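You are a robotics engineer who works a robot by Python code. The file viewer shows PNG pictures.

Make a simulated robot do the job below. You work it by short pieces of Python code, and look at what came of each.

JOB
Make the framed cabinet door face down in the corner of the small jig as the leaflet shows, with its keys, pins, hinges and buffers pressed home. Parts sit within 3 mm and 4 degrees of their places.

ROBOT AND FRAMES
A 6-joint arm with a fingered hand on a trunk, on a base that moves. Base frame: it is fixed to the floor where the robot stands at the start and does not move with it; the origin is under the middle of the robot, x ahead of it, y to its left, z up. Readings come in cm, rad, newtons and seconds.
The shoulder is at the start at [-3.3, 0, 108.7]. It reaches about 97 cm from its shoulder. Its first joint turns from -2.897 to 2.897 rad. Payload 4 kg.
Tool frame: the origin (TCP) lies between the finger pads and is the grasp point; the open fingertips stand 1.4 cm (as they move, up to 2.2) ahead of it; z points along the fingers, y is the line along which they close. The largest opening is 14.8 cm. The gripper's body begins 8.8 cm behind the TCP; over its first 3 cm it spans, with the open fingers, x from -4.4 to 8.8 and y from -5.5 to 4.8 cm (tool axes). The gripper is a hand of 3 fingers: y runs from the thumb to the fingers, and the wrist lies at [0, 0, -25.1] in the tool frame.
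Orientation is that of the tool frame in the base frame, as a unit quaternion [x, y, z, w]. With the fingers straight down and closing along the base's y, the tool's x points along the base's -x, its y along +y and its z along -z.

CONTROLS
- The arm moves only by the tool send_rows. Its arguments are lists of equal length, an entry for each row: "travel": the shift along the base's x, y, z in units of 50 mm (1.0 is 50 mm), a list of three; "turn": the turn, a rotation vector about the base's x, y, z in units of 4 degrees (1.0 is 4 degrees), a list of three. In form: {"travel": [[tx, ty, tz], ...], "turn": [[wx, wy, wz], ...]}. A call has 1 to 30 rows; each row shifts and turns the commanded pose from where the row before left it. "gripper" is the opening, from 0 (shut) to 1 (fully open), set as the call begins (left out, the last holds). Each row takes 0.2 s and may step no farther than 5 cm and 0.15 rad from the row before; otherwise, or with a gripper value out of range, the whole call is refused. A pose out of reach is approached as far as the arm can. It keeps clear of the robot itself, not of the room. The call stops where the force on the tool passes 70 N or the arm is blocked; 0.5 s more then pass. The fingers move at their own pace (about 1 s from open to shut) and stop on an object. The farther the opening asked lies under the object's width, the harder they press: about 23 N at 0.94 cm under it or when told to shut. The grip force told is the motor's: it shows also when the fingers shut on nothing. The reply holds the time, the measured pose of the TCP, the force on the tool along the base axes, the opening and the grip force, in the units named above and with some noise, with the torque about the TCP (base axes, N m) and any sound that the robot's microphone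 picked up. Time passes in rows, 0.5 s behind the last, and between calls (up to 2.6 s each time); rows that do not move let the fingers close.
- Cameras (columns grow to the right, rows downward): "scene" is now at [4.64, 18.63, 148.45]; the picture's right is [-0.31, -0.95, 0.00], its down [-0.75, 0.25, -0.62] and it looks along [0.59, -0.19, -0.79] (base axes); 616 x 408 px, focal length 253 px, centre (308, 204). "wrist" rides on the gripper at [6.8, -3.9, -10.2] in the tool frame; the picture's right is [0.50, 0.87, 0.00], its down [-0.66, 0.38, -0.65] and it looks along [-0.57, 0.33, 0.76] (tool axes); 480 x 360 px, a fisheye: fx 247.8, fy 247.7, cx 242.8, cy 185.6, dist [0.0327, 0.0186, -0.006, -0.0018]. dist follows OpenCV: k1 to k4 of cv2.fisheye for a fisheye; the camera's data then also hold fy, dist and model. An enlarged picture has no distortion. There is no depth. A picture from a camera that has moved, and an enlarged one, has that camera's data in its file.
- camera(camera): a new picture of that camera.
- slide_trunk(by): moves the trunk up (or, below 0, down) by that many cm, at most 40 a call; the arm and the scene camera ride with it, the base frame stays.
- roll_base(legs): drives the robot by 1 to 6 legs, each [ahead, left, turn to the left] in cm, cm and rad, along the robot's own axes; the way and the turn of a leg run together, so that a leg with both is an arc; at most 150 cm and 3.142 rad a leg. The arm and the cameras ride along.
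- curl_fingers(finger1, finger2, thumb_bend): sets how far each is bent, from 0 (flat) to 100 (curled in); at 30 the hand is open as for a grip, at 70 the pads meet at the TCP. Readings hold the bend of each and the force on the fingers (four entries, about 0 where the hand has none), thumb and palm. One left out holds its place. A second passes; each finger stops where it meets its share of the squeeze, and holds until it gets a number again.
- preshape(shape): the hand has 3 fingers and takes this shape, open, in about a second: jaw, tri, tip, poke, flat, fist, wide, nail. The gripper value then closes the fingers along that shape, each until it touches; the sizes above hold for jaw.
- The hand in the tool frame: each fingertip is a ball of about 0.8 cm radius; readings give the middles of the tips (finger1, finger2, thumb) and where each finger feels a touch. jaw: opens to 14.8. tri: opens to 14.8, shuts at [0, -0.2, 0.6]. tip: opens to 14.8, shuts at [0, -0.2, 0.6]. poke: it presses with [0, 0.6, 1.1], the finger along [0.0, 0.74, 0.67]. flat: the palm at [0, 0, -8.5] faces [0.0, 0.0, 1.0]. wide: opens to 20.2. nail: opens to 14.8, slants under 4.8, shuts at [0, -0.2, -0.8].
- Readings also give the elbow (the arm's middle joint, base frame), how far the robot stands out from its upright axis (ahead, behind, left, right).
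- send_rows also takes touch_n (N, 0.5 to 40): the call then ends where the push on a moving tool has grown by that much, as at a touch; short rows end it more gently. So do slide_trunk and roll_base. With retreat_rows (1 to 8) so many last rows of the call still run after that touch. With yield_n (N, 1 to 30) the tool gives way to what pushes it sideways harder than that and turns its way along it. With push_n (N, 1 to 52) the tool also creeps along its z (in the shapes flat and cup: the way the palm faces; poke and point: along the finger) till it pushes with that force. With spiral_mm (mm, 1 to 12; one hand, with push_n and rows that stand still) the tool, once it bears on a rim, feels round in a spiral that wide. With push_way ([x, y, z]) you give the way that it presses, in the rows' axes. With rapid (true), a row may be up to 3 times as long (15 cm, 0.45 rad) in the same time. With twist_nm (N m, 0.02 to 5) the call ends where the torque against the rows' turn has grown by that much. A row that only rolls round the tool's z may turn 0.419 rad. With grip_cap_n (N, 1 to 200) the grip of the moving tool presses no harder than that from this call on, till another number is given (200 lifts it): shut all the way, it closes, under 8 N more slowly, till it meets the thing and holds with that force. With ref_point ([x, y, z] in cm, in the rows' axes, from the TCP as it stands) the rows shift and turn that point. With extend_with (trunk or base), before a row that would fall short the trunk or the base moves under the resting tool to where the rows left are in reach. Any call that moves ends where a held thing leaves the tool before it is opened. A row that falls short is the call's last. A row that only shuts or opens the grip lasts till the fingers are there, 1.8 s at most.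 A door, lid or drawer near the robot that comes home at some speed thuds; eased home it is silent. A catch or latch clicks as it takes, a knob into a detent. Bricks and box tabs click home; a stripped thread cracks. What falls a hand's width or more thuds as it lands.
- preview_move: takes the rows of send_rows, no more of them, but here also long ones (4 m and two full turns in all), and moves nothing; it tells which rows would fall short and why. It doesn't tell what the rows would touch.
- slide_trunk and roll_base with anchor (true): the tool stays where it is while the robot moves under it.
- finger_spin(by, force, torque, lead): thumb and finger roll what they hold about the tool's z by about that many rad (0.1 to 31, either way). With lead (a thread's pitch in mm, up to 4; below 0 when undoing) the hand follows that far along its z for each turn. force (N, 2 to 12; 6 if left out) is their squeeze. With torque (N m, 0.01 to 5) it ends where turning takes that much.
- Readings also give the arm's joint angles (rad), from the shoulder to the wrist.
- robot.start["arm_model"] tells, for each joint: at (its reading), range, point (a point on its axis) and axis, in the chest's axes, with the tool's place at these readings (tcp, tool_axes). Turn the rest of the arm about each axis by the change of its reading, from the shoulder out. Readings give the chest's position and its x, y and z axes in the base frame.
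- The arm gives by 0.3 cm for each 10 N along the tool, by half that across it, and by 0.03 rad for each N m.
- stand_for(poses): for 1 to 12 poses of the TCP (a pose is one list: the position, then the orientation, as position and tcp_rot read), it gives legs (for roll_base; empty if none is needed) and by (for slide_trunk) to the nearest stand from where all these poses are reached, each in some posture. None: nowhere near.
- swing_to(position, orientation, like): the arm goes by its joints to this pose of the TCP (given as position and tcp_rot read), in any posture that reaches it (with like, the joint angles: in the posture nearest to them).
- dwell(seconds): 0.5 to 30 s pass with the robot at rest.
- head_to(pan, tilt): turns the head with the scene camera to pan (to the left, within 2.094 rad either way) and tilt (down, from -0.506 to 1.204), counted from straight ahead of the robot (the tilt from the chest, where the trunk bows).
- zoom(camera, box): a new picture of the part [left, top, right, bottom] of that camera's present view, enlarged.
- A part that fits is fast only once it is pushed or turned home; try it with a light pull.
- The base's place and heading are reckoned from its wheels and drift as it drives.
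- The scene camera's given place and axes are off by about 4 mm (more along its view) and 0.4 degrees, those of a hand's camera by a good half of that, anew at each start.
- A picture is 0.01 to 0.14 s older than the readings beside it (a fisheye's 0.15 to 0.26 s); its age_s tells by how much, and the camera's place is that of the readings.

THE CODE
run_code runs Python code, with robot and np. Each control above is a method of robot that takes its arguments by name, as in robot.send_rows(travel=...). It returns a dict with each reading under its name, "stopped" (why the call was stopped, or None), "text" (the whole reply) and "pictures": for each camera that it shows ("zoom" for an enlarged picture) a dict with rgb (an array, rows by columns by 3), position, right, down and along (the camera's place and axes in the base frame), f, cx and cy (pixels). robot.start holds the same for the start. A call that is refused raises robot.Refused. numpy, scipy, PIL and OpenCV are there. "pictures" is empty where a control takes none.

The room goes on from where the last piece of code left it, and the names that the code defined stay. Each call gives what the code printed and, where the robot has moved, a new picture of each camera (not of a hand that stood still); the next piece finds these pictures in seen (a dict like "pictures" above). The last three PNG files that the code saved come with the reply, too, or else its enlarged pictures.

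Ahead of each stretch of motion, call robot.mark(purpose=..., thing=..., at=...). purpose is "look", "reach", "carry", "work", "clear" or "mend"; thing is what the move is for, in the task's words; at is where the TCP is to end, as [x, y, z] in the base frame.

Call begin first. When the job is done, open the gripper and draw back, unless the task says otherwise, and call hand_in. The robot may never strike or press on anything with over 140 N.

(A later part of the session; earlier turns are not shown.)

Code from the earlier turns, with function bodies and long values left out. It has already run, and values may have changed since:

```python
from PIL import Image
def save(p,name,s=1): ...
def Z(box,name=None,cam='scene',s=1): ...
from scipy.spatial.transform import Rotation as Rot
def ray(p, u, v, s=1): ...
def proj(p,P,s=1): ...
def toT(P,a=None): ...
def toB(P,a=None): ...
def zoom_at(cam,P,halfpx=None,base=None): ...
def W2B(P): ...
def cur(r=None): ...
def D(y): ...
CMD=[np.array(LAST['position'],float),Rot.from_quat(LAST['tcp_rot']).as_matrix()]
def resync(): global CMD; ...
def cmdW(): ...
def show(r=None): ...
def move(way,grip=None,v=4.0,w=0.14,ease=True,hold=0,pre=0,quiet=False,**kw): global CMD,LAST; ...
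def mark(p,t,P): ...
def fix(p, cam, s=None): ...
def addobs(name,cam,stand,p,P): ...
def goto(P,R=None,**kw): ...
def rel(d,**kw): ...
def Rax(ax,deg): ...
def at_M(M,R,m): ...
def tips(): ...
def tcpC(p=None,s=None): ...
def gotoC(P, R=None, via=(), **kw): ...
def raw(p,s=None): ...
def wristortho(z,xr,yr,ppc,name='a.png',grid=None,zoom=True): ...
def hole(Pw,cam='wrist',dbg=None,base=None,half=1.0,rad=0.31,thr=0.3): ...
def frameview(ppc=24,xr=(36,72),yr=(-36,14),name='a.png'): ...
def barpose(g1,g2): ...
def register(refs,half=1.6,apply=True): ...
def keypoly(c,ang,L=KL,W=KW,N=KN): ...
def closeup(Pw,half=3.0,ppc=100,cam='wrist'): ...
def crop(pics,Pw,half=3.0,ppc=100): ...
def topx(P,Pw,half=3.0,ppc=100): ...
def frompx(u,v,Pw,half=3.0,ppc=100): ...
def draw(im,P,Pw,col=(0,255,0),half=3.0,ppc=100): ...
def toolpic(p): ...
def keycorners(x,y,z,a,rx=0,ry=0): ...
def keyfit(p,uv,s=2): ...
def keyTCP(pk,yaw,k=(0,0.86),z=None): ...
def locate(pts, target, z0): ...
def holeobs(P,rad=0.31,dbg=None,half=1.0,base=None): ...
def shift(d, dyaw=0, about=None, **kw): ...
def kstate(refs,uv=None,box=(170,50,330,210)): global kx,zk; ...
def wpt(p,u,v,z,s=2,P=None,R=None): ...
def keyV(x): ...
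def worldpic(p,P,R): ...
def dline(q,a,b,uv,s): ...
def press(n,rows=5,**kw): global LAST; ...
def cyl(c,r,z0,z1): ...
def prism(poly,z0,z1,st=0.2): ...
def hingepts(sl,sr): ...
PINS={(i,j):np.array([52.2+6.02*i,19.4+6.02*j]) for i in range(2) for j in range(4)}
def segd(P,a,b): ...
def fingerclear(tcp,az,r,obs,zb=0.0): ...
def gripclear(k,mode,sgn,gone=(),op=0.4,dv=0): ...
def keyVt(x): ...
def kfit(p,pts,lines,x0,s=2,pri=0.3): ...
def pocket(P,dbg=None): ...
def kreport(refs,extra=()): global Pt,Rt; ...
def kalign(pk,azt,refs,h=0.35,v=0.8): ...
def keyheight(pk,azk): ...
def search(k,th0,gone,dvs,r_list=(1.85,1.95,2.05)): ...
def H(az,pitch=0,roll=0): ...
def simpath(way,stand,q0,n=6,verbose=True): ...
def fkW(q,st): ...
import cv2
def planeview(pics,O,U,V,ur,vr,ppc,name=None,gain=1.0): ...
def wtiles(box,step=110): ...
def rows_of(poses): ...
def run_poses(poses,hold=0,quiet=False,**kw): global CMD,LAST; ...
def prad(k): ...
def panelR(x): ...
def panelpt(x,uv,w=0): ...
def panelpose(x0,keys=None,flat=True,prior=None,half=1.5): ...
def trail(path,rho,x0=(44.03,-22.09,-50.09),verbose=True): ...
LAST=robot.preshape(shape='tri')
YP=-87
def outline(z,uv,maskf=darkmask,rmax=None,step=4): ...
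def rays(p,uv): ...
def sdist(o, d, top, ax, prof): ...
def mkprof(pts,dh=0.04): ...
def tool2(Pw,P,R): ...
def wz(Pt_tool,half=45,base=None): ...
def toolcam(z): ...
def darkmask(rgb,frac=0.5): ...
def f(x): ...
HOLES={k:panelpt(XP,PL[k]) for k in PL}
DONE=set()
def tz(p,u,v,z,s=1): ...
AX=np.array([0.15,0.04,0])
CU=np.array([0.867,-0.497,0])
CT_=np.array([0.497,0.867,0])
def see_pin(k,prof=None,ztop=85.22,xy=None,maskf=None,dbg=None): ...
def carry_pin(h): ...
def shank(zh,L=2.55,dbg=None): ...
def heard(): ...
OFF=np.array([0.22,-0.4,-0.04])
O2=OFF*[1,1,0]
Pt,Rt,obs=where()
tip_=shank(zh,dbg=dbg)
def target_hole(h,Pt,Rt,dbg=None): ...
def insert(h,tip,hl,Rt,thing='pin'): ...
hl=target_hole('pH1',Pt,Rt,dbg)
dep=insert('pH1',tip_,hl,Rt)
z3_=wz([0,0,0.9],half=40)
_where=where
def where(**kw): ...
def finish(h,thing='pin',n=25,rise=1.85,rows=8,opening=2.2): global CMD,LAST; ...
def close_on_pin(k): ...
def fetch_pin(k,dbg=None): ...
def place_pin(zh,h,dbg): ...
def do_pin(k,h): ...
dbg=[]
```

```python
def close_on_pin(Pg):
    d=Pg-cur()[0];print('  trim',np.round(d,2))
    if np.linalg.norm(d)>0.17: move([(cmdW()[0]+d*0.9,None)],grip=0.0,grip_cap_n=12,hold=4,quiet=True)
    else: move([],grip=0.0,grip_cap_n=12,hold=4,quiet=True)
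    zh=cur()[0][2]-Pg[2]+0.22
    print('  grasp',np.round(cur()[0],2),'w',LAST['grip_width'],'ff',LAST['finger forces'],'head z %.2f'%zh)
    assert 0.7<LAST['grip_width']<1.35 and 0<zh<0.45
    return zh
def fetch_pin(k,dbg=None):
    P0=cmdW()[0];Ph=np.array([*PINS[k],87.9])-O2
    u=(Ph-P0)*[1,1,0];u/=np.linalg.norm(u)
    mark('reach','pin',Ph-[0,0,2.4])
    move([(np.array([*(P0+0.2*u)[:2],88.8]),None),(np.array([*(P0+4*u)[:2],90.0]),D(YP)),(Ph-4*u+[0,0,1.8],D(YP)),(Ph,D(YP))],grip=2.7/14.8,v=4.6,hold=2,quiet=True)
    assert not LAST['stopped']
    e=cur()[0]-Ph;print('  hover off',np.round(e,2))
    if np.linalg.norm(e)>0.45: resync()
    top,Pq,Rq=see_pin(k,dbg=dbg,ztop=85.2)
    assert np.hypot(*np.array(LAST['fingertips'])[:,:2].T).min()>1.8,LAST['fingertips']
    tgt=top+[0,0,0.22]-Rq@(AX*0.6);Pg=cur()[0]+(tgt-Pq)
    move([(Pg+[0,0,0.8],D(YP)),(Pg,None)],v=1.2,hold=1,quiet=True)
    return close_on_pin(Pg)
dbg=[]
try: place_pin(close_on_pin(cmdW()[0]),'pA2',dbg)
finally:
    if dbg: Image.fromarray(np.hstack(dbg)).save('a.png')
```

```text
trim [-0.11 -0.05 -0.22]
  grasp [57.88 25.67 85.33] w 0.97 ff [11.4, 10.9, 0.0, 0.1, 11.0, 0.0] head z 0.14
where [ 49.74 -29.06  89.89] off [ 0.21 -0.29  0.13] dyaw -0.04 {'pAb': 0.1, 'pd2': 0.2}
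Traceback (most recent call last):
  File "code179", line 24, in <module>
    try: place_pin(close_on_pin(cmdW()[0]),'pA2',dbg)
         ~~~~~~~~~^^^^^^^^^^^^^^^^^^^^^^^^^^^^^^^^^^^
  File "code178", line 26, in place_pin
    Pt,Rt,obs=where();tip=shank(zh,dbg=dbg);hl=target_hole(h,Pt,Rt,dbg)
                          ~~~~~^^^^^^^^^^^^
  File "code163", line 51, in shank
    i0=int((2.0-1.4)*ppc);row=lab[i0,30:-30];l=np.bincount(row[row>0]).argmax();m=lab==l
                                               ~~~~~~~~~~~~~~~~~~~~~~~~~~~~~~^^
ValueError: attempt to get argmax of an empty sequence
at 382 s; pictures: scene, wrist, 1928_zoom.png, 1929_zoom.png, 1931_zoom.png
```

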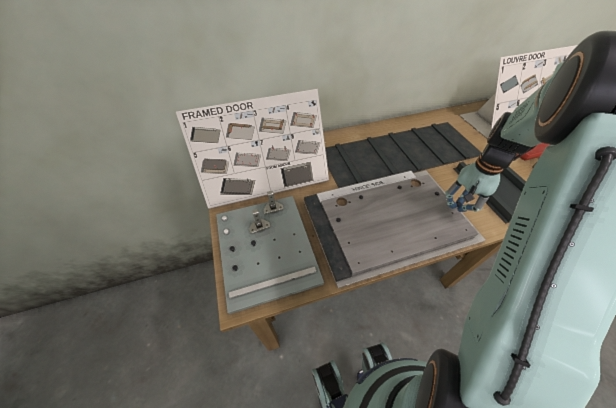

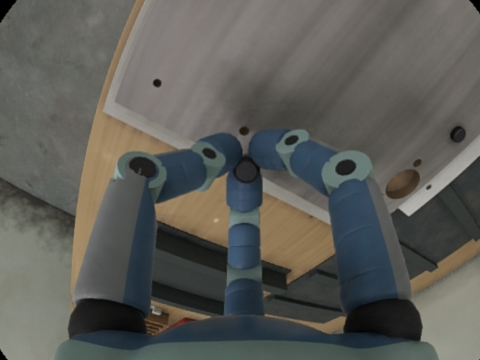

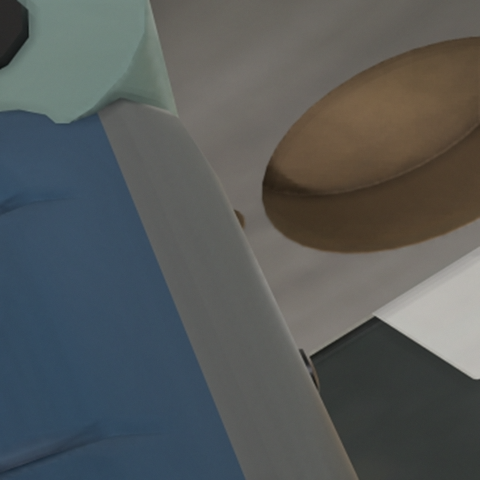

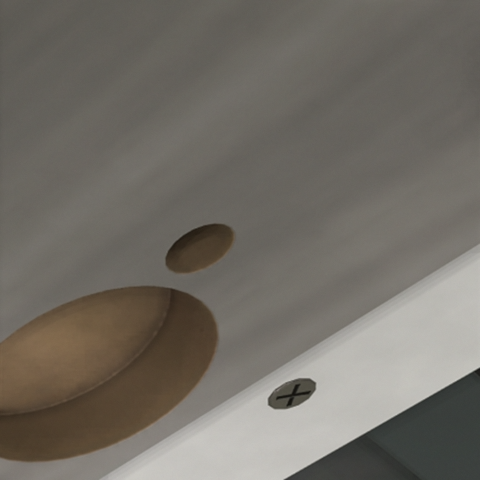

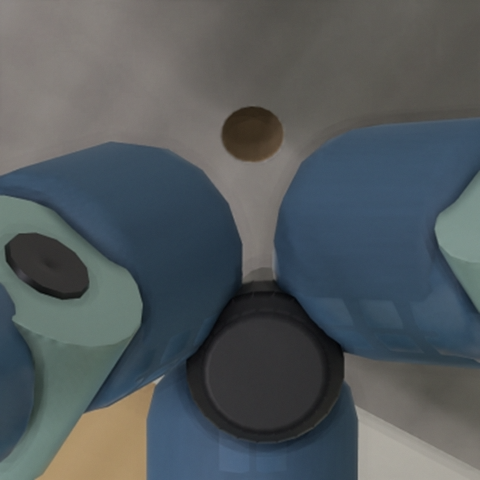

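```python
show()
z3_=wz([0,0,0.6],half=30);save(z3_,'b.png',2)
zs_=zoom_at('scene',W2B(cur()[0]-[0,0,1.5]),halfpx=20);save(zs_,'a.png',2)
```

```text
t=381.5 stop=None P=[ 49.532 -28.765  89.76 ] yaw=-86.70 tilt=0.16 dcmd=[-0.087 -0.15   0.16 ] F=[-0.681  0.164  0.5  ] T=[-0.01   0.002  0.03 ] w=0.94 gf=12.1
   tips [[0.97, 0.63, 0.48], [-1.04, 0.64, 0.54], [0.0, -1.01, 0.53]] ff [10.6, 10.3, 0.1, 0.0, 9.1, 0.0] bend [68.0, 69.0, 68.0] q [0.803, 0.539, 0.0, 1.686, 0.157, 0.812, -0.953]
   > mean force: [0.05, -0.02, -0.45]
   > touch: [[0.57, 0.37, 0.42], [-0.69, 0.56, 0.34], [0.02, -0.4, 0.37]]
   > joints allow a turn about the tool's z of: [3.84, -1.92]
at 382 s; pictures: b.png, a.png
```

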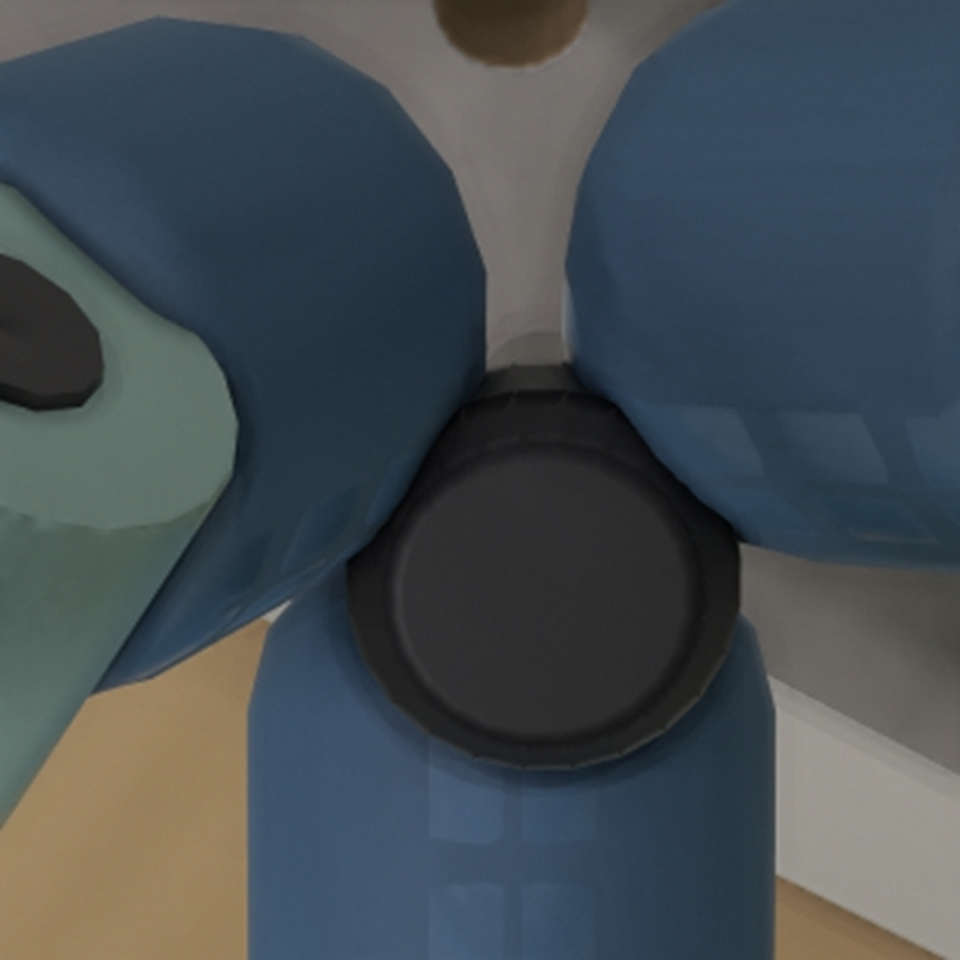

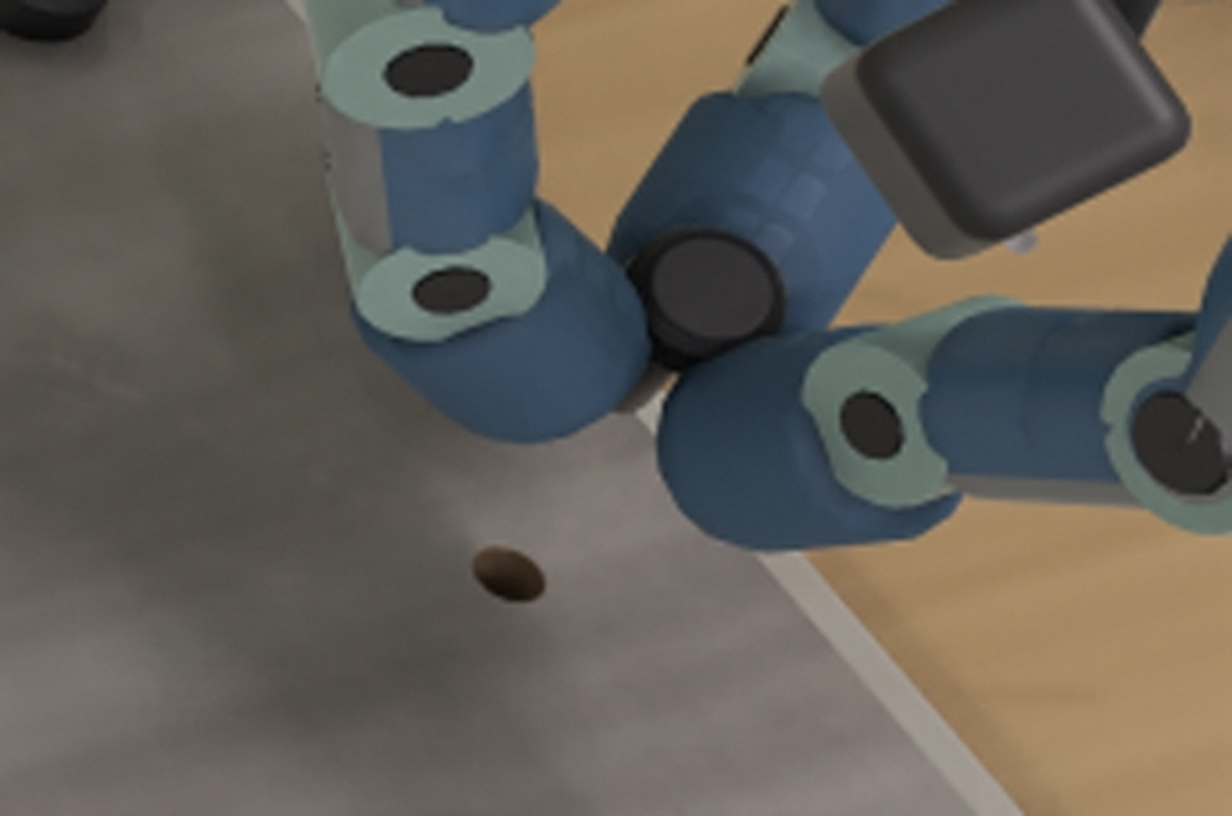

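```python
Pt,Rt,obs=where()
fs=fix(zs_,'scene')
def sray(u,v): 
    o,d=ray(fs,u,v,2);return toT(o),toT(d)
oh,dh=sray(509,574);corr=HOLES['pA2']-(oh+dh*(85.43-oh[2])/dh[2]);print(corr)
o1,d1=sray(713,290);o1=o1+corr
o2,d2=ray(worldpic(z3_,Pt,Rt),543,592,2)
t_=np.linalg.lstsq(np.array([d1,-d2]).T,o2-o1,rcond=None)[0];print(tool2(o2+t_[1]*d2,Pt,Rt),tool2(o1+t_[0]*d1,Pt,Rt))
for zz in (-0.2,-0.1,0,0.1): print('head',tz(z3_,543,592,zz,2),'width',np.linalg.norm(tz(z3_,347,575,zz+0.14,2)-tz(z3_,741,575,zz+0.14,2)))
top=tz(z3_,543,592,-0.05,2)
im=np.array(Image.open('a.png'))
for tl in (15,20,25,30):
    ax=np.cos(np.radians(tl))*np.array([0,0,1.])-np.sin(np.radians(tl))*CU
    for hh,rr in ((0,0.53),(2.45,0.27)):
        e1=CT_;e2=np.cross(ax,e1);C_=[Pt+Rt@(top+hh*ax+rr*(np.cos(a_)*e1+np.sin(a_)*e2))-corr for a_ in np.linspace(0,6.3,30)]
        uv=proj(fs,[toB(c_) for c_ in C_],2)
        cv2.polylines(im,[uv.astype(np.int32)],False,[(255,0,0),(0,255,0),(255,255,0),(0,255,255)][(tl-15)//5],1)
Image.fromarray(im[180:640,440:900]).resize((920,920),Image.LANCZOS).save('c.png')
```

```text
where [ 49.74 -29.06  89.89] off [ 0.21 -0.29  0.13] dyaw -0.04 {'pAb': 0.1, 'pd2': 0.2}
[0.045 0.061 0.   ]
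[ 0.307  0.077 -0.337] [ 0.311  0.097 -0.343]
head [ 0.217  0.132 -0.2  ] width 1.4014288376416588
head [ 0.151  0.173 -0.1  ] width 1.4152496348570598
head [0.085 0.213 0.   ] width 1.429070432072461
head [0.019 0.253 0.1  ] width 1.442891229287862
at 382 s; pictures: c.png
```

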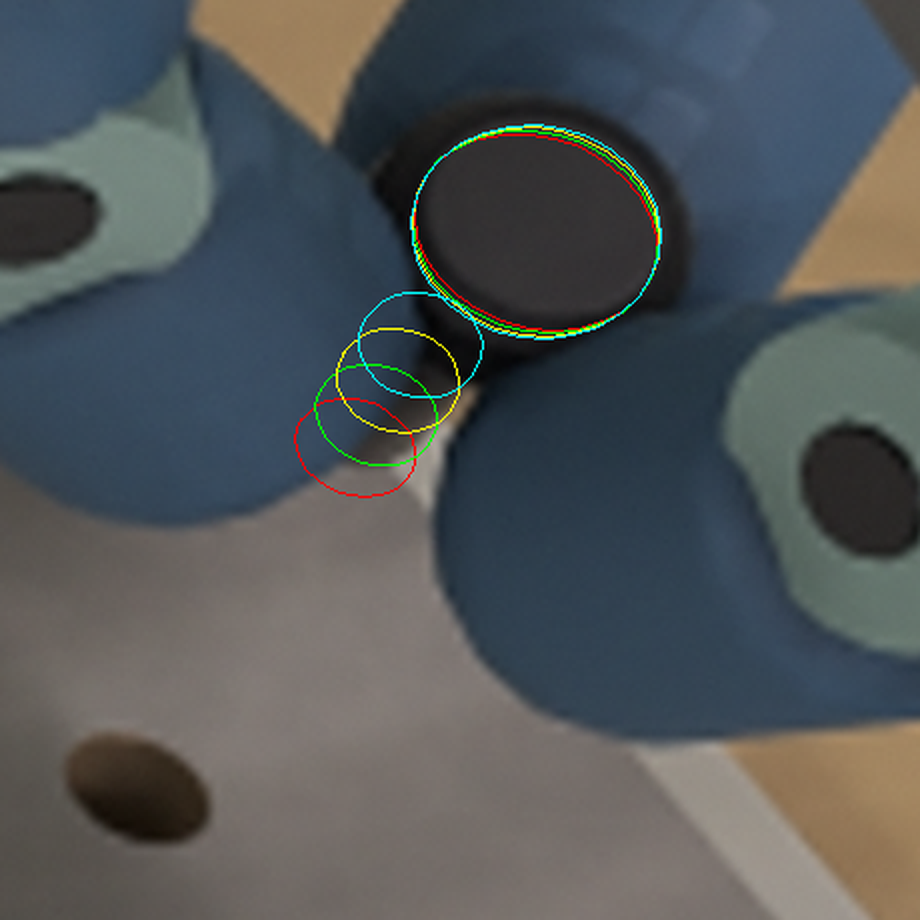

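```python
top5=np.array([0.31,0.08,-0.34]);ax5=np.cos(np.radians(20))*np.array([0,0,1.])-np.sin(np.radians(20))*CU
tip5=top5+2.55*ax5;print(tip5)
Rn=D(YP)@Rot.from_rotvec(CT_*np.radians(16)).as_matrix();print(Rn@ax5,D(YP)@ax5)
if abs((Rn@ax5)[2])<abs((D(YP)@ax5)[2]): Rn=D(YP)@Rot.from_rotvec(-CT_*np.radians(16)).as_matrix();print(Rn@ax5)
offn=Pt-cur()[0]
Pn=HOLES['pA2']+[0,0,0.7]-Rn@tip5-offn
mark('mend','pin',Pn)
move([(Pn,Rn)],v=0.8,w=0.07,hold=3)
z3_=wz([0,0,1.3],half=36);save(z3_,'b.png',2)
zs_=zoom_at('scene',W2B(cur()[0]-[0,0,1.5]),halfpx=20);save(zs_,'a.png',2)
Pt,Rt,obs=where()
```

```text
[-0.446  0.513  2.056]
[ 0.038 -0.059 -0.997] [ 0.185 -0.287 -0.94 ]
t=383.4 stop=None P=[ 49.42  -28.759  88.41 ] yaw=-85.97 tilt=16.08 dcmd=[0.008 0.042 0.26 ] F=[ 0.389 -0.094 -0.3  ] T=[0.024 0.015 0.04 ] w=0.95 gf=12.0
   tips [[0.97, 0.63, 0.48], [-1.04, 0.64, 0.54], [0.0, -1.01, 0.53]] ff [10.0, 10.3, 0.1, 0.0, 9.0, 0.0] bend [69.0, 69.0, 68.0] q [0.826, 0.731, 0.0, 1.395, 0.175, 1.19, -0.972]
   > mean force: [0.08, -0.16, 0.14]
   > touch: [[0.62, 0.34, 0.34], [-0.62, 0.38, 0.36], [-0.14, -0.36, 0.28]]
   > joints allow a turn about the tool's z of: [3.84, -1.92]
where [ 49.5  -29.63  88.03] off [ 0.08 -0.87 -0.38] dyaw -2.29 {'pAb': 0.3, 'pd1': 0.3}
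at 383 s; pictures: scene, wrist, b.png, a.png
```

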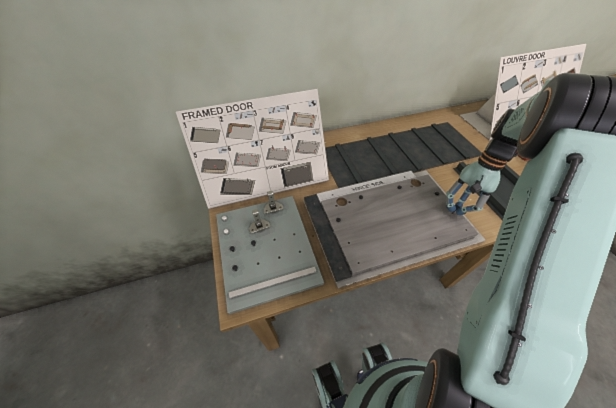

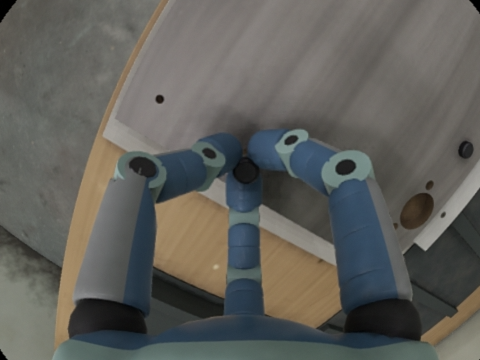

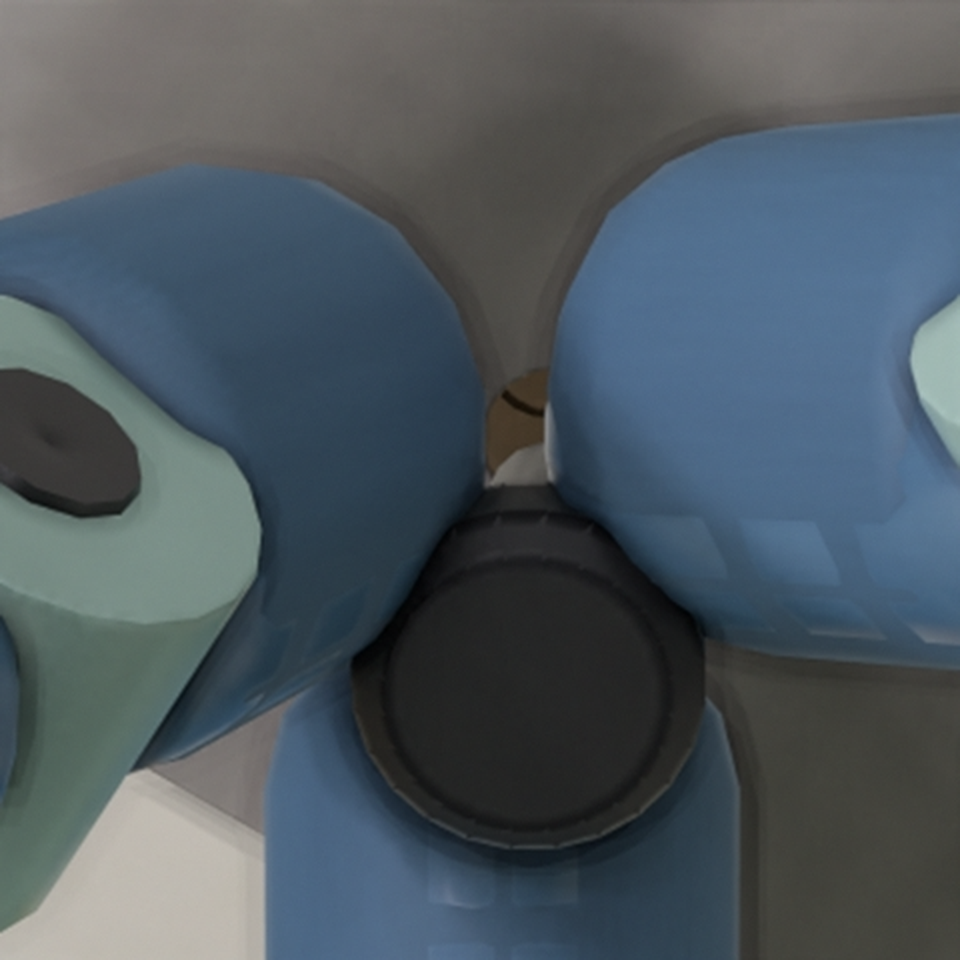

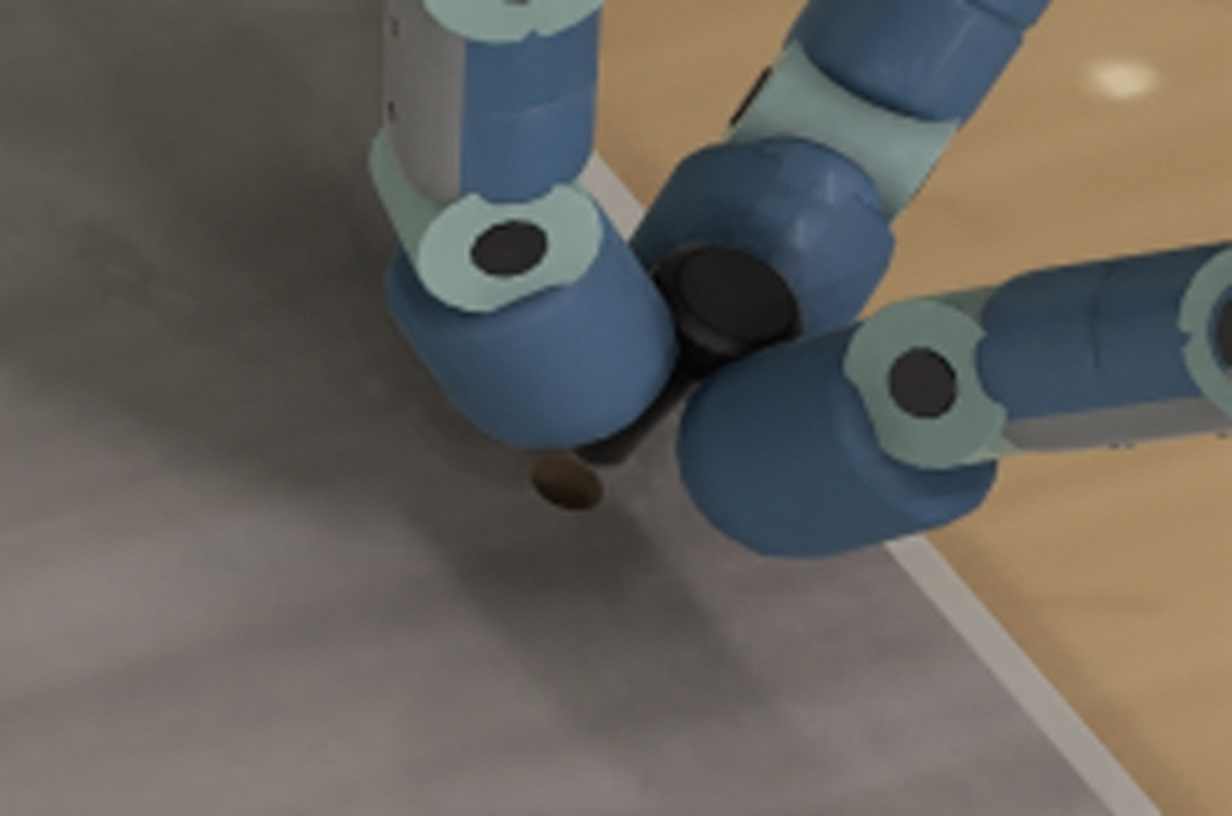

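```python
fs=fix(zs_,'scene');Pt,Rt=cur()[0]+OFF,tcpC()[1]
def onplane(o,d,z): return o+d*(z-o[2])/d[2]
ws=worldpic(z3_,Pt,Rt)
hw=onplane(*ray(ws,558,436,2),85.43);hs=onplane(*sray(567,481),85.43);print(hw-HOLES['pA2'],hs-HOLES['pA2'])
def tri2(uvw,uvs):
    o2,d2=ray(ws,*uvw,2);o1,d1=sray(*uvs);o1=o1+(hw-hs)
    t_=np.linalg.lstsq(np.array([d1,-d2]).T,o2-o1,rcond=None)[0];return o2+t_[1]*d2-hw,o1+t_[0]*d1-hw
print('tip',tri2((545,500),(610,447)));print('top',tri2((529,697),(738,290)))
print('model',Pt+Rt@tip5-hw,Pt+Rt@top5-hw)
```

```text
[0.07  0.122 0.   ] [-0.02  -0.088  0.   ]
tip (array([ 0.014, -0.15 ,  0.569]), array([-0.041, -0.175,  0.565]))
top (array([-0.125, -0.126,  3.28 ]), array([-0.113, -0.121,  3.281]))
model [-0.061 -0.186  0.786] [-0.148 -0.038  3.33 ]
at 383 s; pictures: none, as the robot has not moved
```

```python
resync();P0_=cur()[0];P1=P0_+[0.03,0.17,0]
mark('carry','pin',P1-[0,0,1.1])
move([(P1-[0,0,0.3],None),(P1-[0,0,1.4],None)],v=0.22,ease=False,touch_n=7,hold=1)
print('lowered',P0_-cur()[0])
z3_=wz([0,0,1.3],half=36);save(z3_,'b.png',2)
zs_=zoom_at('scene',W2B(cur()[0]-[0,0,1.0]),halfpx=20);save(zs_,'a.png',2)
```

```text
t=385.5 stop=None P=[ 49.386 -28.73   87.01 ] yaw=-85.97 tilt=15.96 dcmd=[-0.064 -0.141  0.   ] F=[ 0.279 -1.404  3.2  ] T=[-0.024 -0.015  0.   ] w=0.97 gf=12.4
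   tips [[0.91, 0.59, 0.4], [-0.97, 0.48, 0.46], [0.0, -1.01, 0.53]] ff [8.2, 11.1, 0.1, 0.1, 7.3, 0.1] bend [70.0, 69.0, 68.0] q [0.82, 0.75, 0.0, 1.401, 0.176, 1.162, -0.97]
   > touch: [[0.49, 0.3, 0.14], [-0.6, 0.36, 0.32], [-0.06, -0.52, 0.11]]
   > joints allow a turn about the tool's z of: [3.84, -1.92]
lowered [ 0.034 -0.029  1.4  ]
at 385 s; pictures: scene, wrist, b.png, a.png
```

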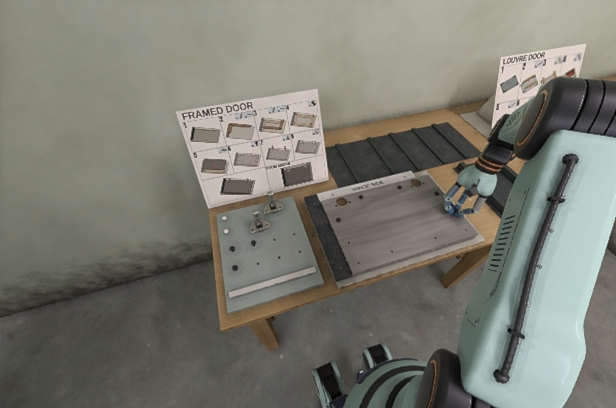

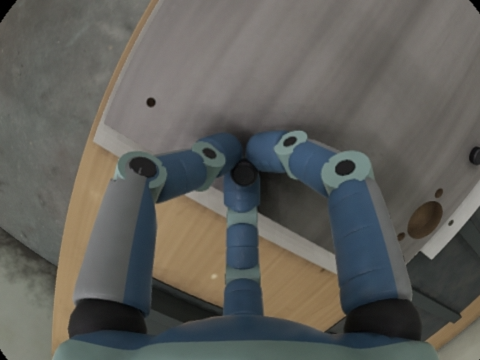

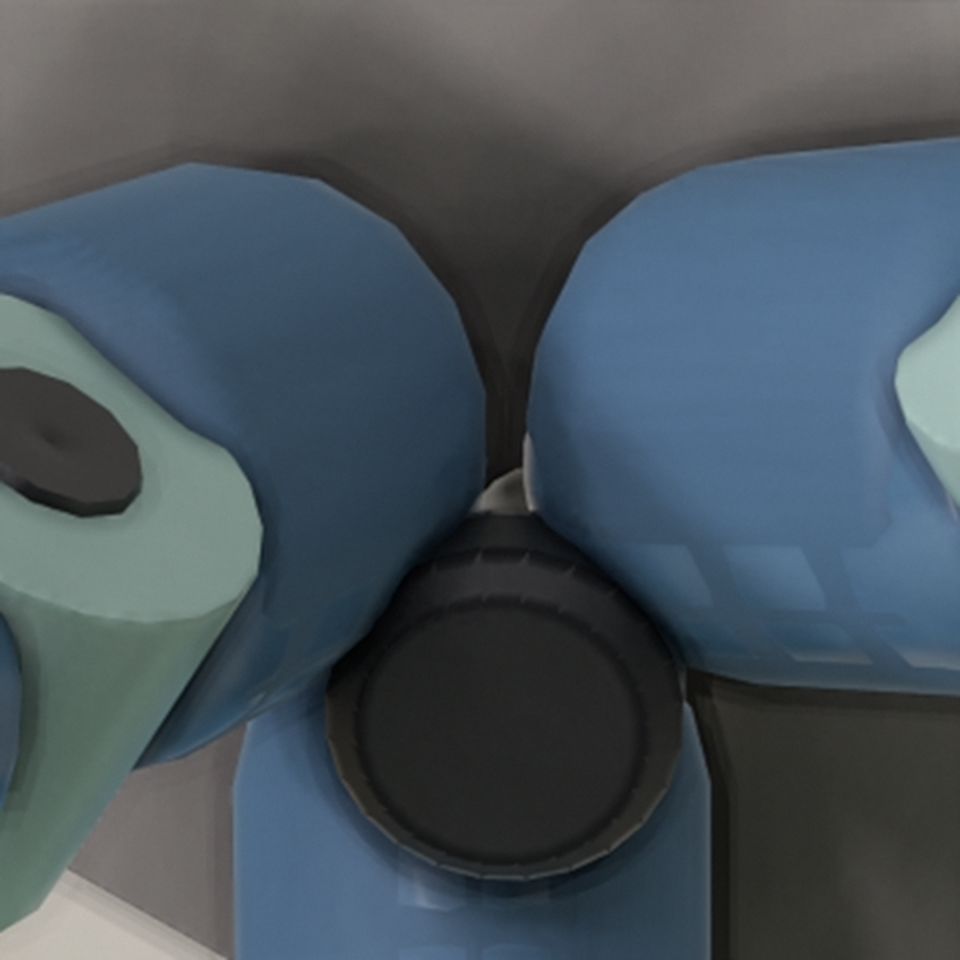

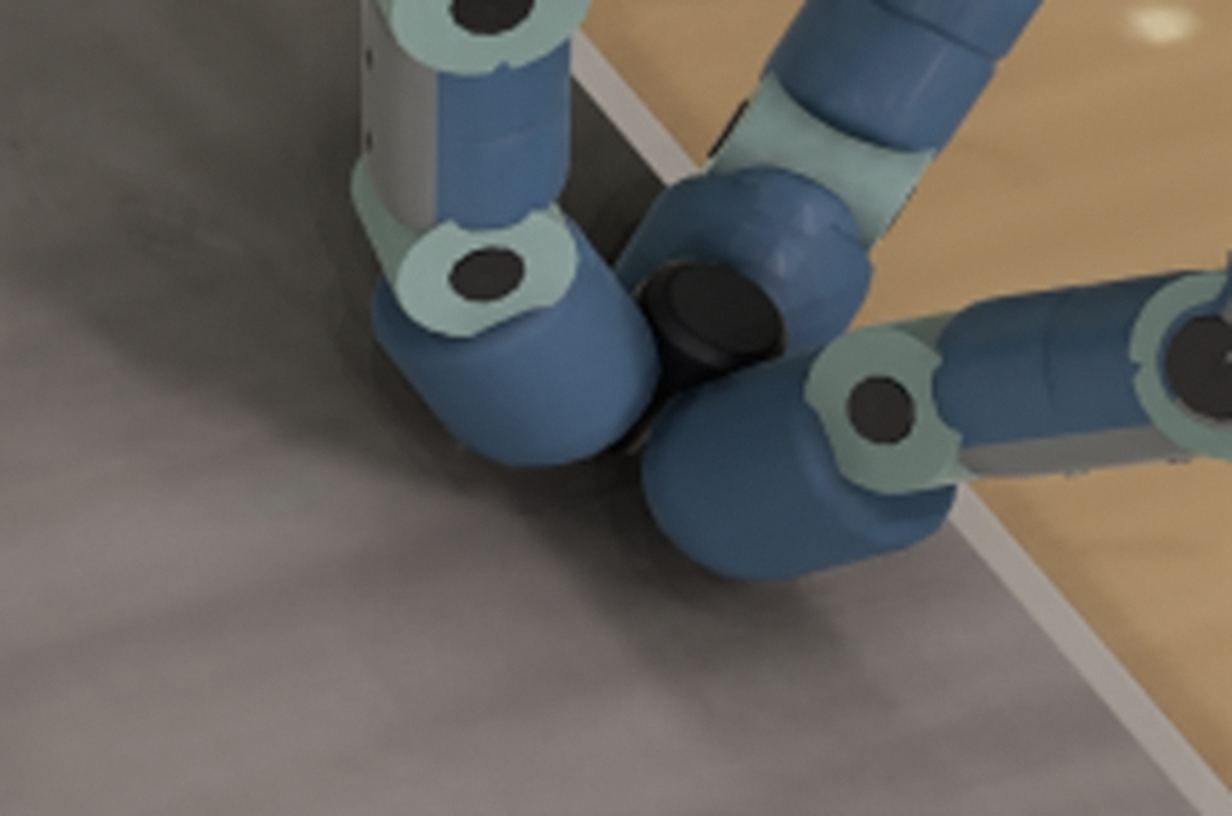

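```python
resync();P0_=cur()[0]
Pu=HOLES['pA2']*[1,1,0]+[0,0,89.35]-D(YP)@AX-np.array([0.2,-0.33,0])
mark('reach','pin',Pu)
move([(P0_+[0,0,0.15],None)],grip=3.0/14.8,hold=6,quiet=False)
assert np.hypot(*np.array(LAST['fingertips'])[:,:2].T).min()>1.75
move([(P0_+[0,0,1.0],D(YP)@Rot.from_matrix(D(YP).T@Rn).__pow__(0.5).as_matrix()),(Pu,D(YP))],v=1.0,w=0.09,hold=2)
z3_=wz([0,0,2.5],half=40);save(z3_,'b.png',2)
Pt,Rt,obs=where()
zs_=zoom_at('scene',W2B(cur()[0]-[0,0,2.0]),halfpx=20);save(zs_,'a.png',2)
```

```text
t=387.2 stop=None P=[ 49.382 -28.575  87.4  ] yaw=-85.97 tilt=15.96 dcmd=[-0.004  0.155  0.24 ] F=[-1.345  1.249  7.4  ] T=[-0.068 -0.025  0.01 ] w=3.15 gf=0.1
   tips [[2.06, 1.16, 0.63], [-1.98, 1.11, 0.35], [-0.01, -2.32, 0.59]] ff [0.1, 7.5, 0.0, 0.0, 0.1, 0.1] bend [62.0, 63.0, 62.0] q [0.82, 0.744, 0.0, 1.405, 0.176, 1.166, -0.97]
   > mean force: [-1.2, 0.6, 3.73]
   > touch: [-, [-1.78, 1.08, 1.27], -]
   > joints allow a turn about the tool's z of: [3.84, -1.92]
t=388.7 stop=None P=[ 49.605 -28.587  89.3  ] yaw=-86.86 tilt=0.41 dcmd=[-0.002  0.249 -0.05 ] F=[-0.054  0.63   0.2  ] T=[ 0.012  0.007 -0.03 ] w=2.97 gf=0.1
   tips [[2.06, 1.16, 0.63], [-2.19, 1.21, 0.54], [-0.01, -2.32, 0.59]] ff [0.0, 0.0, 0.0, 0.0, 0.1, 0.0] bend [62.0, 61.0, 62.0] q [0.806, 0.55, 0.0, 1.684, 0.173, 0.805, -0.967]
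   > mean force: [-0.28, -0.09, -0.38]
   > joints allow a turn about the tool's z of: [3.84, -1.92]
where [ 49.85 -29.22  89.26] off [ 0.25 -0.63 -0.04] dyaw 0.00 {'pAb': 0.0}
at 389 s; pictures: scene, wrist, b.png, a.png
```

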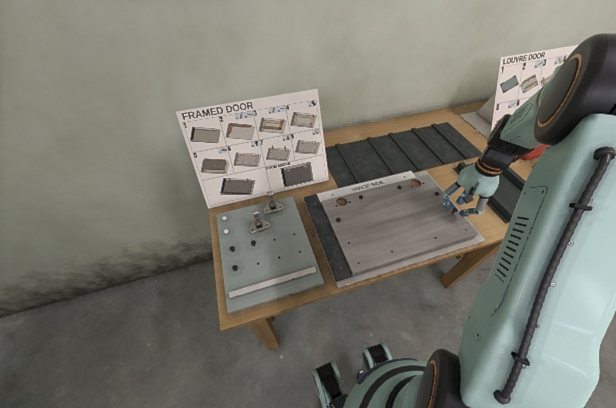

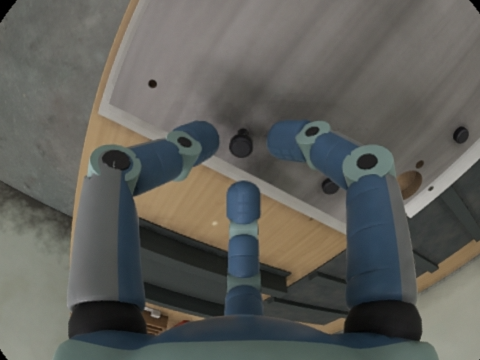

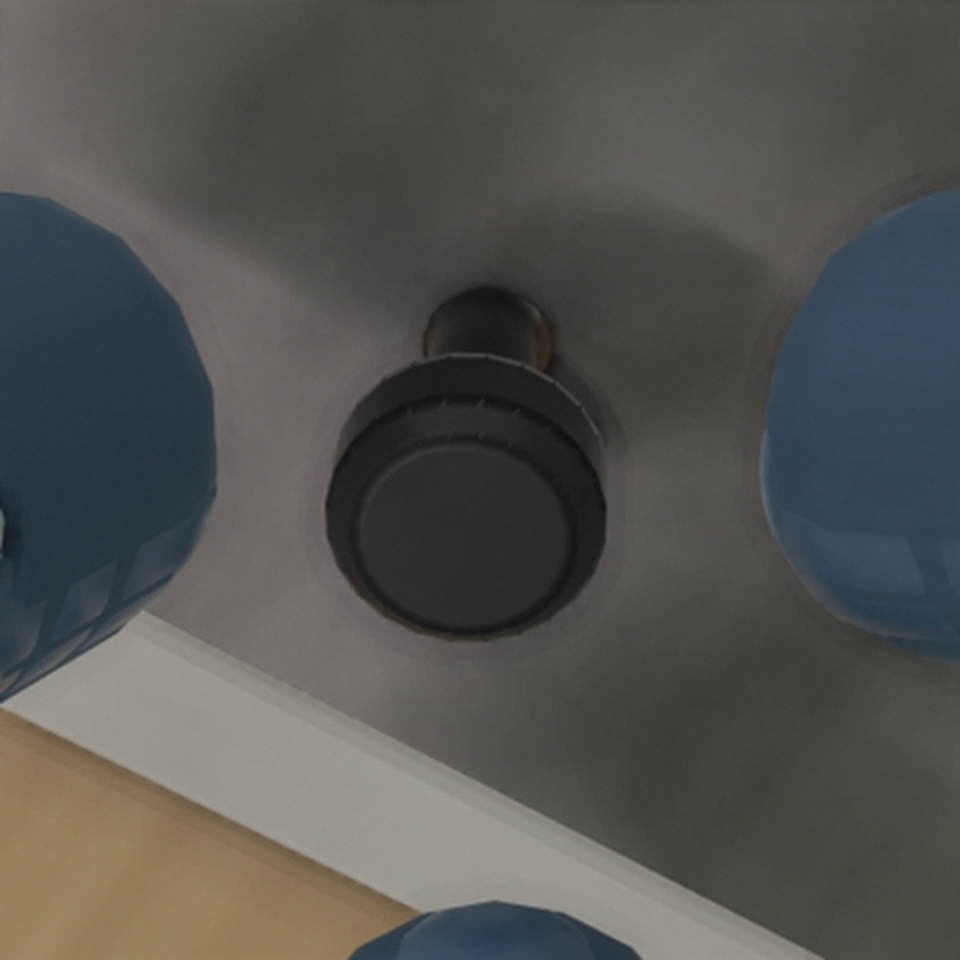

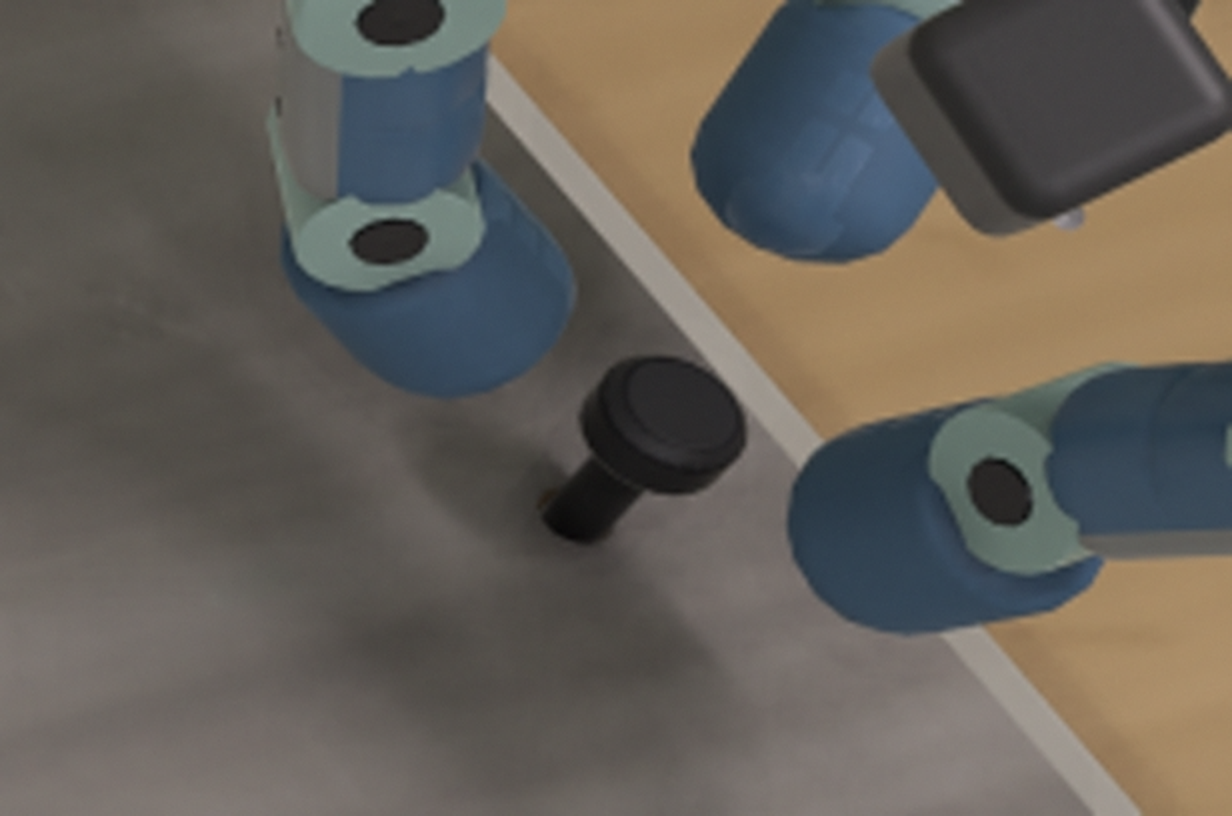

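```python
hd=tz(z3_,466,535,1.8,2);hl=tz(z3_,490,345,3.83,2);print(hd,hl)
d_=Rt@((hd+hl)/2-AX)*[1,1,0];print(d_)
def presshome(h,thing='pin',n=25,rows=8):
    global CMD,LAST
    LAST=robot.send_rows(travel=[[0,0,0]]*rows,turn=[[0,0,0]]*rows,push_n=n);resync()
    fz=LAST['force'][2];CMD[0]=CMD[0]-[0,0,0.042*max(fz,0)];DONE.add(h)
    print('  pressed',h,'F',fz,'z %.2f'%(cur()[0][2]),heard(),LAST['stopped'])
mark('work','pin',cur()[0]-[0,0,1.8])
resync();move([(cmdW()[0]+d_,None)],grip=0.0,grip_cap_n=12,hold=4,quiet=True)
assert LAST['grip_width']<0.5
presshome('pA2')
```

```text
[ 0.148 -0.162  1.8  ] [ 0.148 -0.021  3.83 ]
[-0.124  0.013 -0.   ]
  pressed pA2 F 18.9 z 87.63 ['heard: snap'] None
at 392 s; pictures: scene, wrist
```

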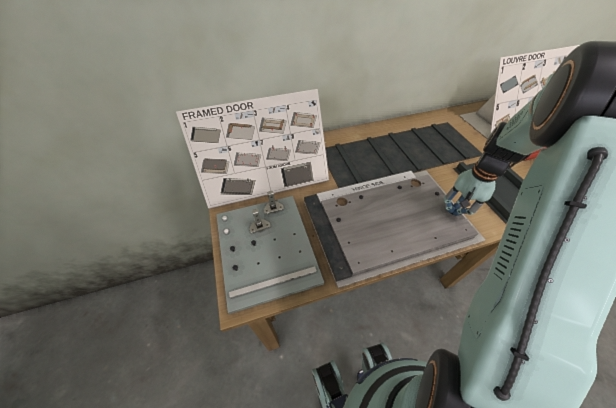

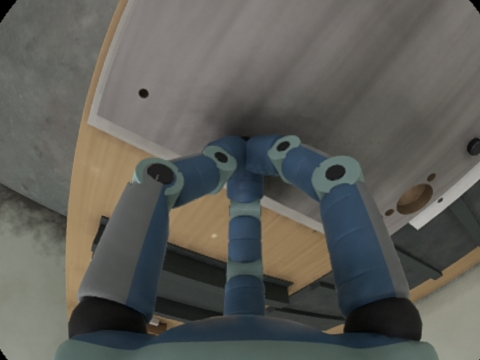

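```python
HZ=0.33
def close_on_pin(Pg):
    d=Pg-cur()[0];print('  trim',np.round(d,2))
    if np.linalg.norm(d[:2])>0.22 or d[2]>0.12 or d[2]<-0.17: move([(cmdW()[0]+d*0.7,None)],hold=1,quiet=True)
    move([],grip=0.0,grip_cap_n=10,hold=4,quiet=True)
    zh=cur()[0][2]-Pg[2]+HZ
    print('  grasp',np.round(cur()[0],2),'w',LAST['grip_width'],'ff',LAST['finger forces'],'head z %.2f'%zh)
    assert 0.7<LAST['grip_width']<1.35 and 0.1<zh<0.56
    return zh
def fetch_pin(k,dbg=None):
    P0=cmdW()[0];Ph=np.array([*PINS[k],87.9])-O2
    u=(Ph-P0)*[1,1,0];u/=np.linalg.norm(u)
    mark('reach','pin',Ph-[0,0,2.4])
    move([(np.array([*(P0+0.2*u)[:2],88.8]),None),(np.array([*(P0+4*u)[:2],90.0]),D(YP)),(Ph-4*u+[0,0,1.8],D(YP)),(Ph,D(YP))],grip=2.7/14.8,v=4.6,hold=3,quiet=True)
    assert not LAST['stopped']
    e=cur()[0]-Ph;print('  hover off',np.round(e,2))
    if np.linalg.norm(e)>0.45: resync()
    top,Pq,Rq=see_pin(k,dbg=dbg,ztop=85.2)
    assert np.hypot(*np.array(LAST['fingertips'])[:,:2].T).min()>1.8,LAST['fingertips']
    tgt=top+[0,0,HZ]-Rq@(AX*0.6);Pg=cur()[0]+(tgt-Pq)
    move([(Pg+[0,0,0.8],D(YP)),(Pg,None)],v=1.2,hold=1,quiet=True)
    return close_on_pin(Pg)
do_pin((1,2),'pF1')
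```

```text
hover off [-0.19  0.14 -0.28]
pin (1, 2) [58.21 31.28 85.19] res 0.006 132
  trim [ 0.35 -0.24  0.33]
  grasp [58.07 31.53 85.58] w 1.05 ff [8.2, 8.9, 0.1, 0.1, 8.1, 0.1] head z 0.35
where [ 43.41 -18.74  89.37] off [ 0.23 -0.43 -0.04] dyaw -0.00 {'pAb': 0.0}
  shank tip [0.27 0.03 2.9 ] edge z 3.49 width 0.40
  hole pF1 [0.02 0.38 3.94] r 0.28 pred [-0.05  0.37  3.94]
  shift [ 0.36 -0.23] depth 1.14 F [-0.9, 1.0, 4.7] None []
  pressed pF1 F 23.9 z 87.57 ['heard: snap'] None
at 412 s; pictures: scene, wrist
```

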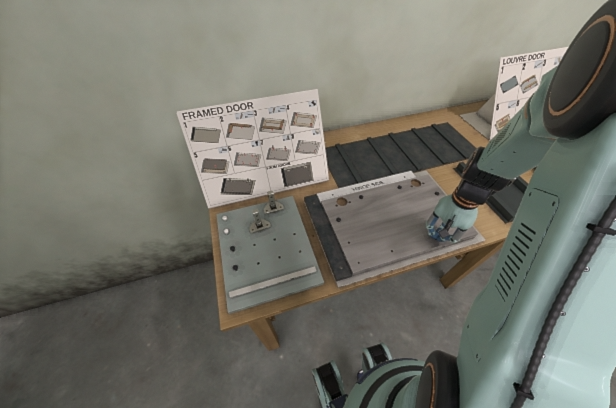

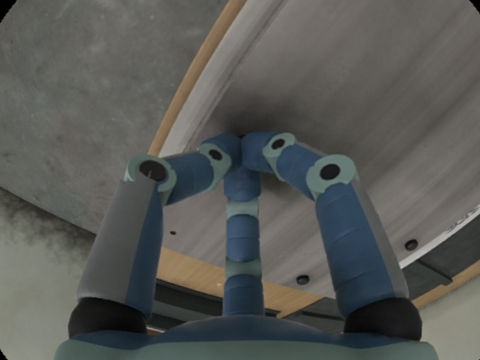

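```python
def fetch_pin(k,dbg=None):
    P0=cmdW()[0];Ph=np.array([*PINS[k],87.9])-O2
    u=(Ph-P0)*[1,1,0];u/=np.linalg.norm(u)
    mark('reach','pin',Ph-[0,0,2.4])
    move([(np.array([*(P0+0.2*u)[:2],88.8]),None),(np.array([*(P0+4*u)[:2],90.0]),D(YP)),(Ph-4*u+[0,0,1.8],D(YP)),(Ph,D(YP))],grip=2.7/14.8,v=4.6,hold=3,quiet=True)
    assert not LAST['stopped']
    e=cur()[0]-Ph;print('  hover off',np.round(e,2))
    CMD[0]=0.25*CMD[0]+0.75*np.array(LAST['position'])
    top,Pq,Rq=see_pin(k,dbg=dbg,ztop=85.2)
    assert np.hypot(*np.array(LAST['fingertips'])[:,:2].T).min()>1.8,LAST['fingertips']
    tgt=top+[0,0,HZ]-Rq@(AX*0.6);Pg=cur()[0]+(tgt-Pq)
    move([(Pg+[0,0,0.8],D(YP)),(Pg,None)],v=1.2,hold=1,quiet=True)
    return close_on_pin(Pg)
do_pin((1,3),'pF2')
do_pin((0,3),'pB2')
```

```text
hover off [-0.11  0.05  0.25]
pin (1, 3) [58.24 37.27 85.31] res 0.007 129
  trim [ 0.09 -0.01  0.06]
  grasp [57.93 37.59 85.62] w 0.98 ff [9.5, 9.2, 0.0, 0.0, 8.5, 0.0] head z 0.27
where [43.42 -4.65 89.6 ] off [ 0.12 -0.4   0.03] dyaw 0.07 {'pB2': 1.0, 'pd3': 0.9, 'pd4': 1.8, 'pd2': 1.0, 'pd1': 1.1}
  shank tip [ 0.21 -0.03  2.82] edge z 3.35 width 0.42
  hole pF2 [-0.12  0.33  4.17] r 0.31 pred [-0.09  0.29  4.17]
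  shift [ 0.36 -0.3 ] depth 1.20 F [-0.2, -0.5, 5.6] None []
  pressed pF2 F 22.9 z 87.54 ['heard: snap'] None
  hover off [-0.17 -0.16  0.17]
pin (0, 3) [52.12 37.2  85.29] res 0.007 131
  trim [-0.02 -0.15  0.01]
  grasp [51.89 37.66 85.66] w 1.11 ff [5.6, 5.7, 0.1, 0.0, 5.8, 0.0] head z 0.33
where [49.74  5.64 89.66] off [ 0.25 -0.37  0.04] dyaw 0.02 {'pBb': 0.7, 'pd3': 2.0, 'pd2': 0.8, 'pd1': 0.7}
  shank tip [ 0.35 -0.03  2.88] edge z 3.64 width 0.47
  hole pB2 [-0.    0.02  4.23] r 0.33 pred [-0.06 -0.01  4.23]
  shift [ 0.06 -0.35] depth 1.17 F [0.3, 0.1, 6.9] None []
  pressed pB2 F 25.2 z 87.52 ['heard: snap'] None
at 448 s; pictures: scene, wrist
```

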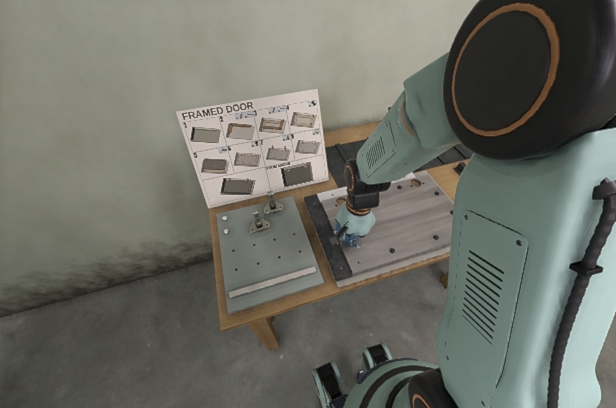

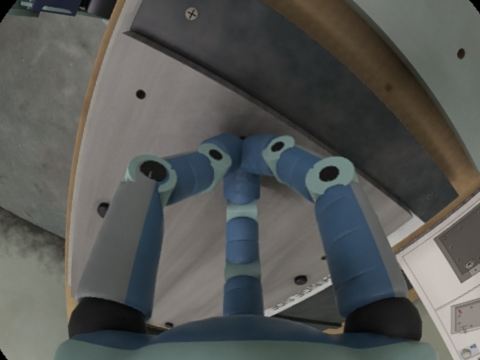

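```python
zs_=zoom_at('scene',W2B([66,26,86]),halfpx=42);save(zs_,'a.png',2)
Z([268,160,330,200],'b.png',s=2)
for nm,P in dict(h1a=(62.55,30.945),h1b=(63.01,26.487),h2a=(68.277,25.543),h2b=(68.269,21.02)).items():
    print(nm,hole(np.array([*P,84.77]),'scene',half=0.8,rad=0.33))
```

```text
h1a [62.597 30.969 84.77 ]
h1b [63.006 26.472 84.77 ]
h2a [68.272 25.55  84.77 ]
h2b [68.288 21.038 84.77 ]
at 448 s; pictures: a.png, b.png
```

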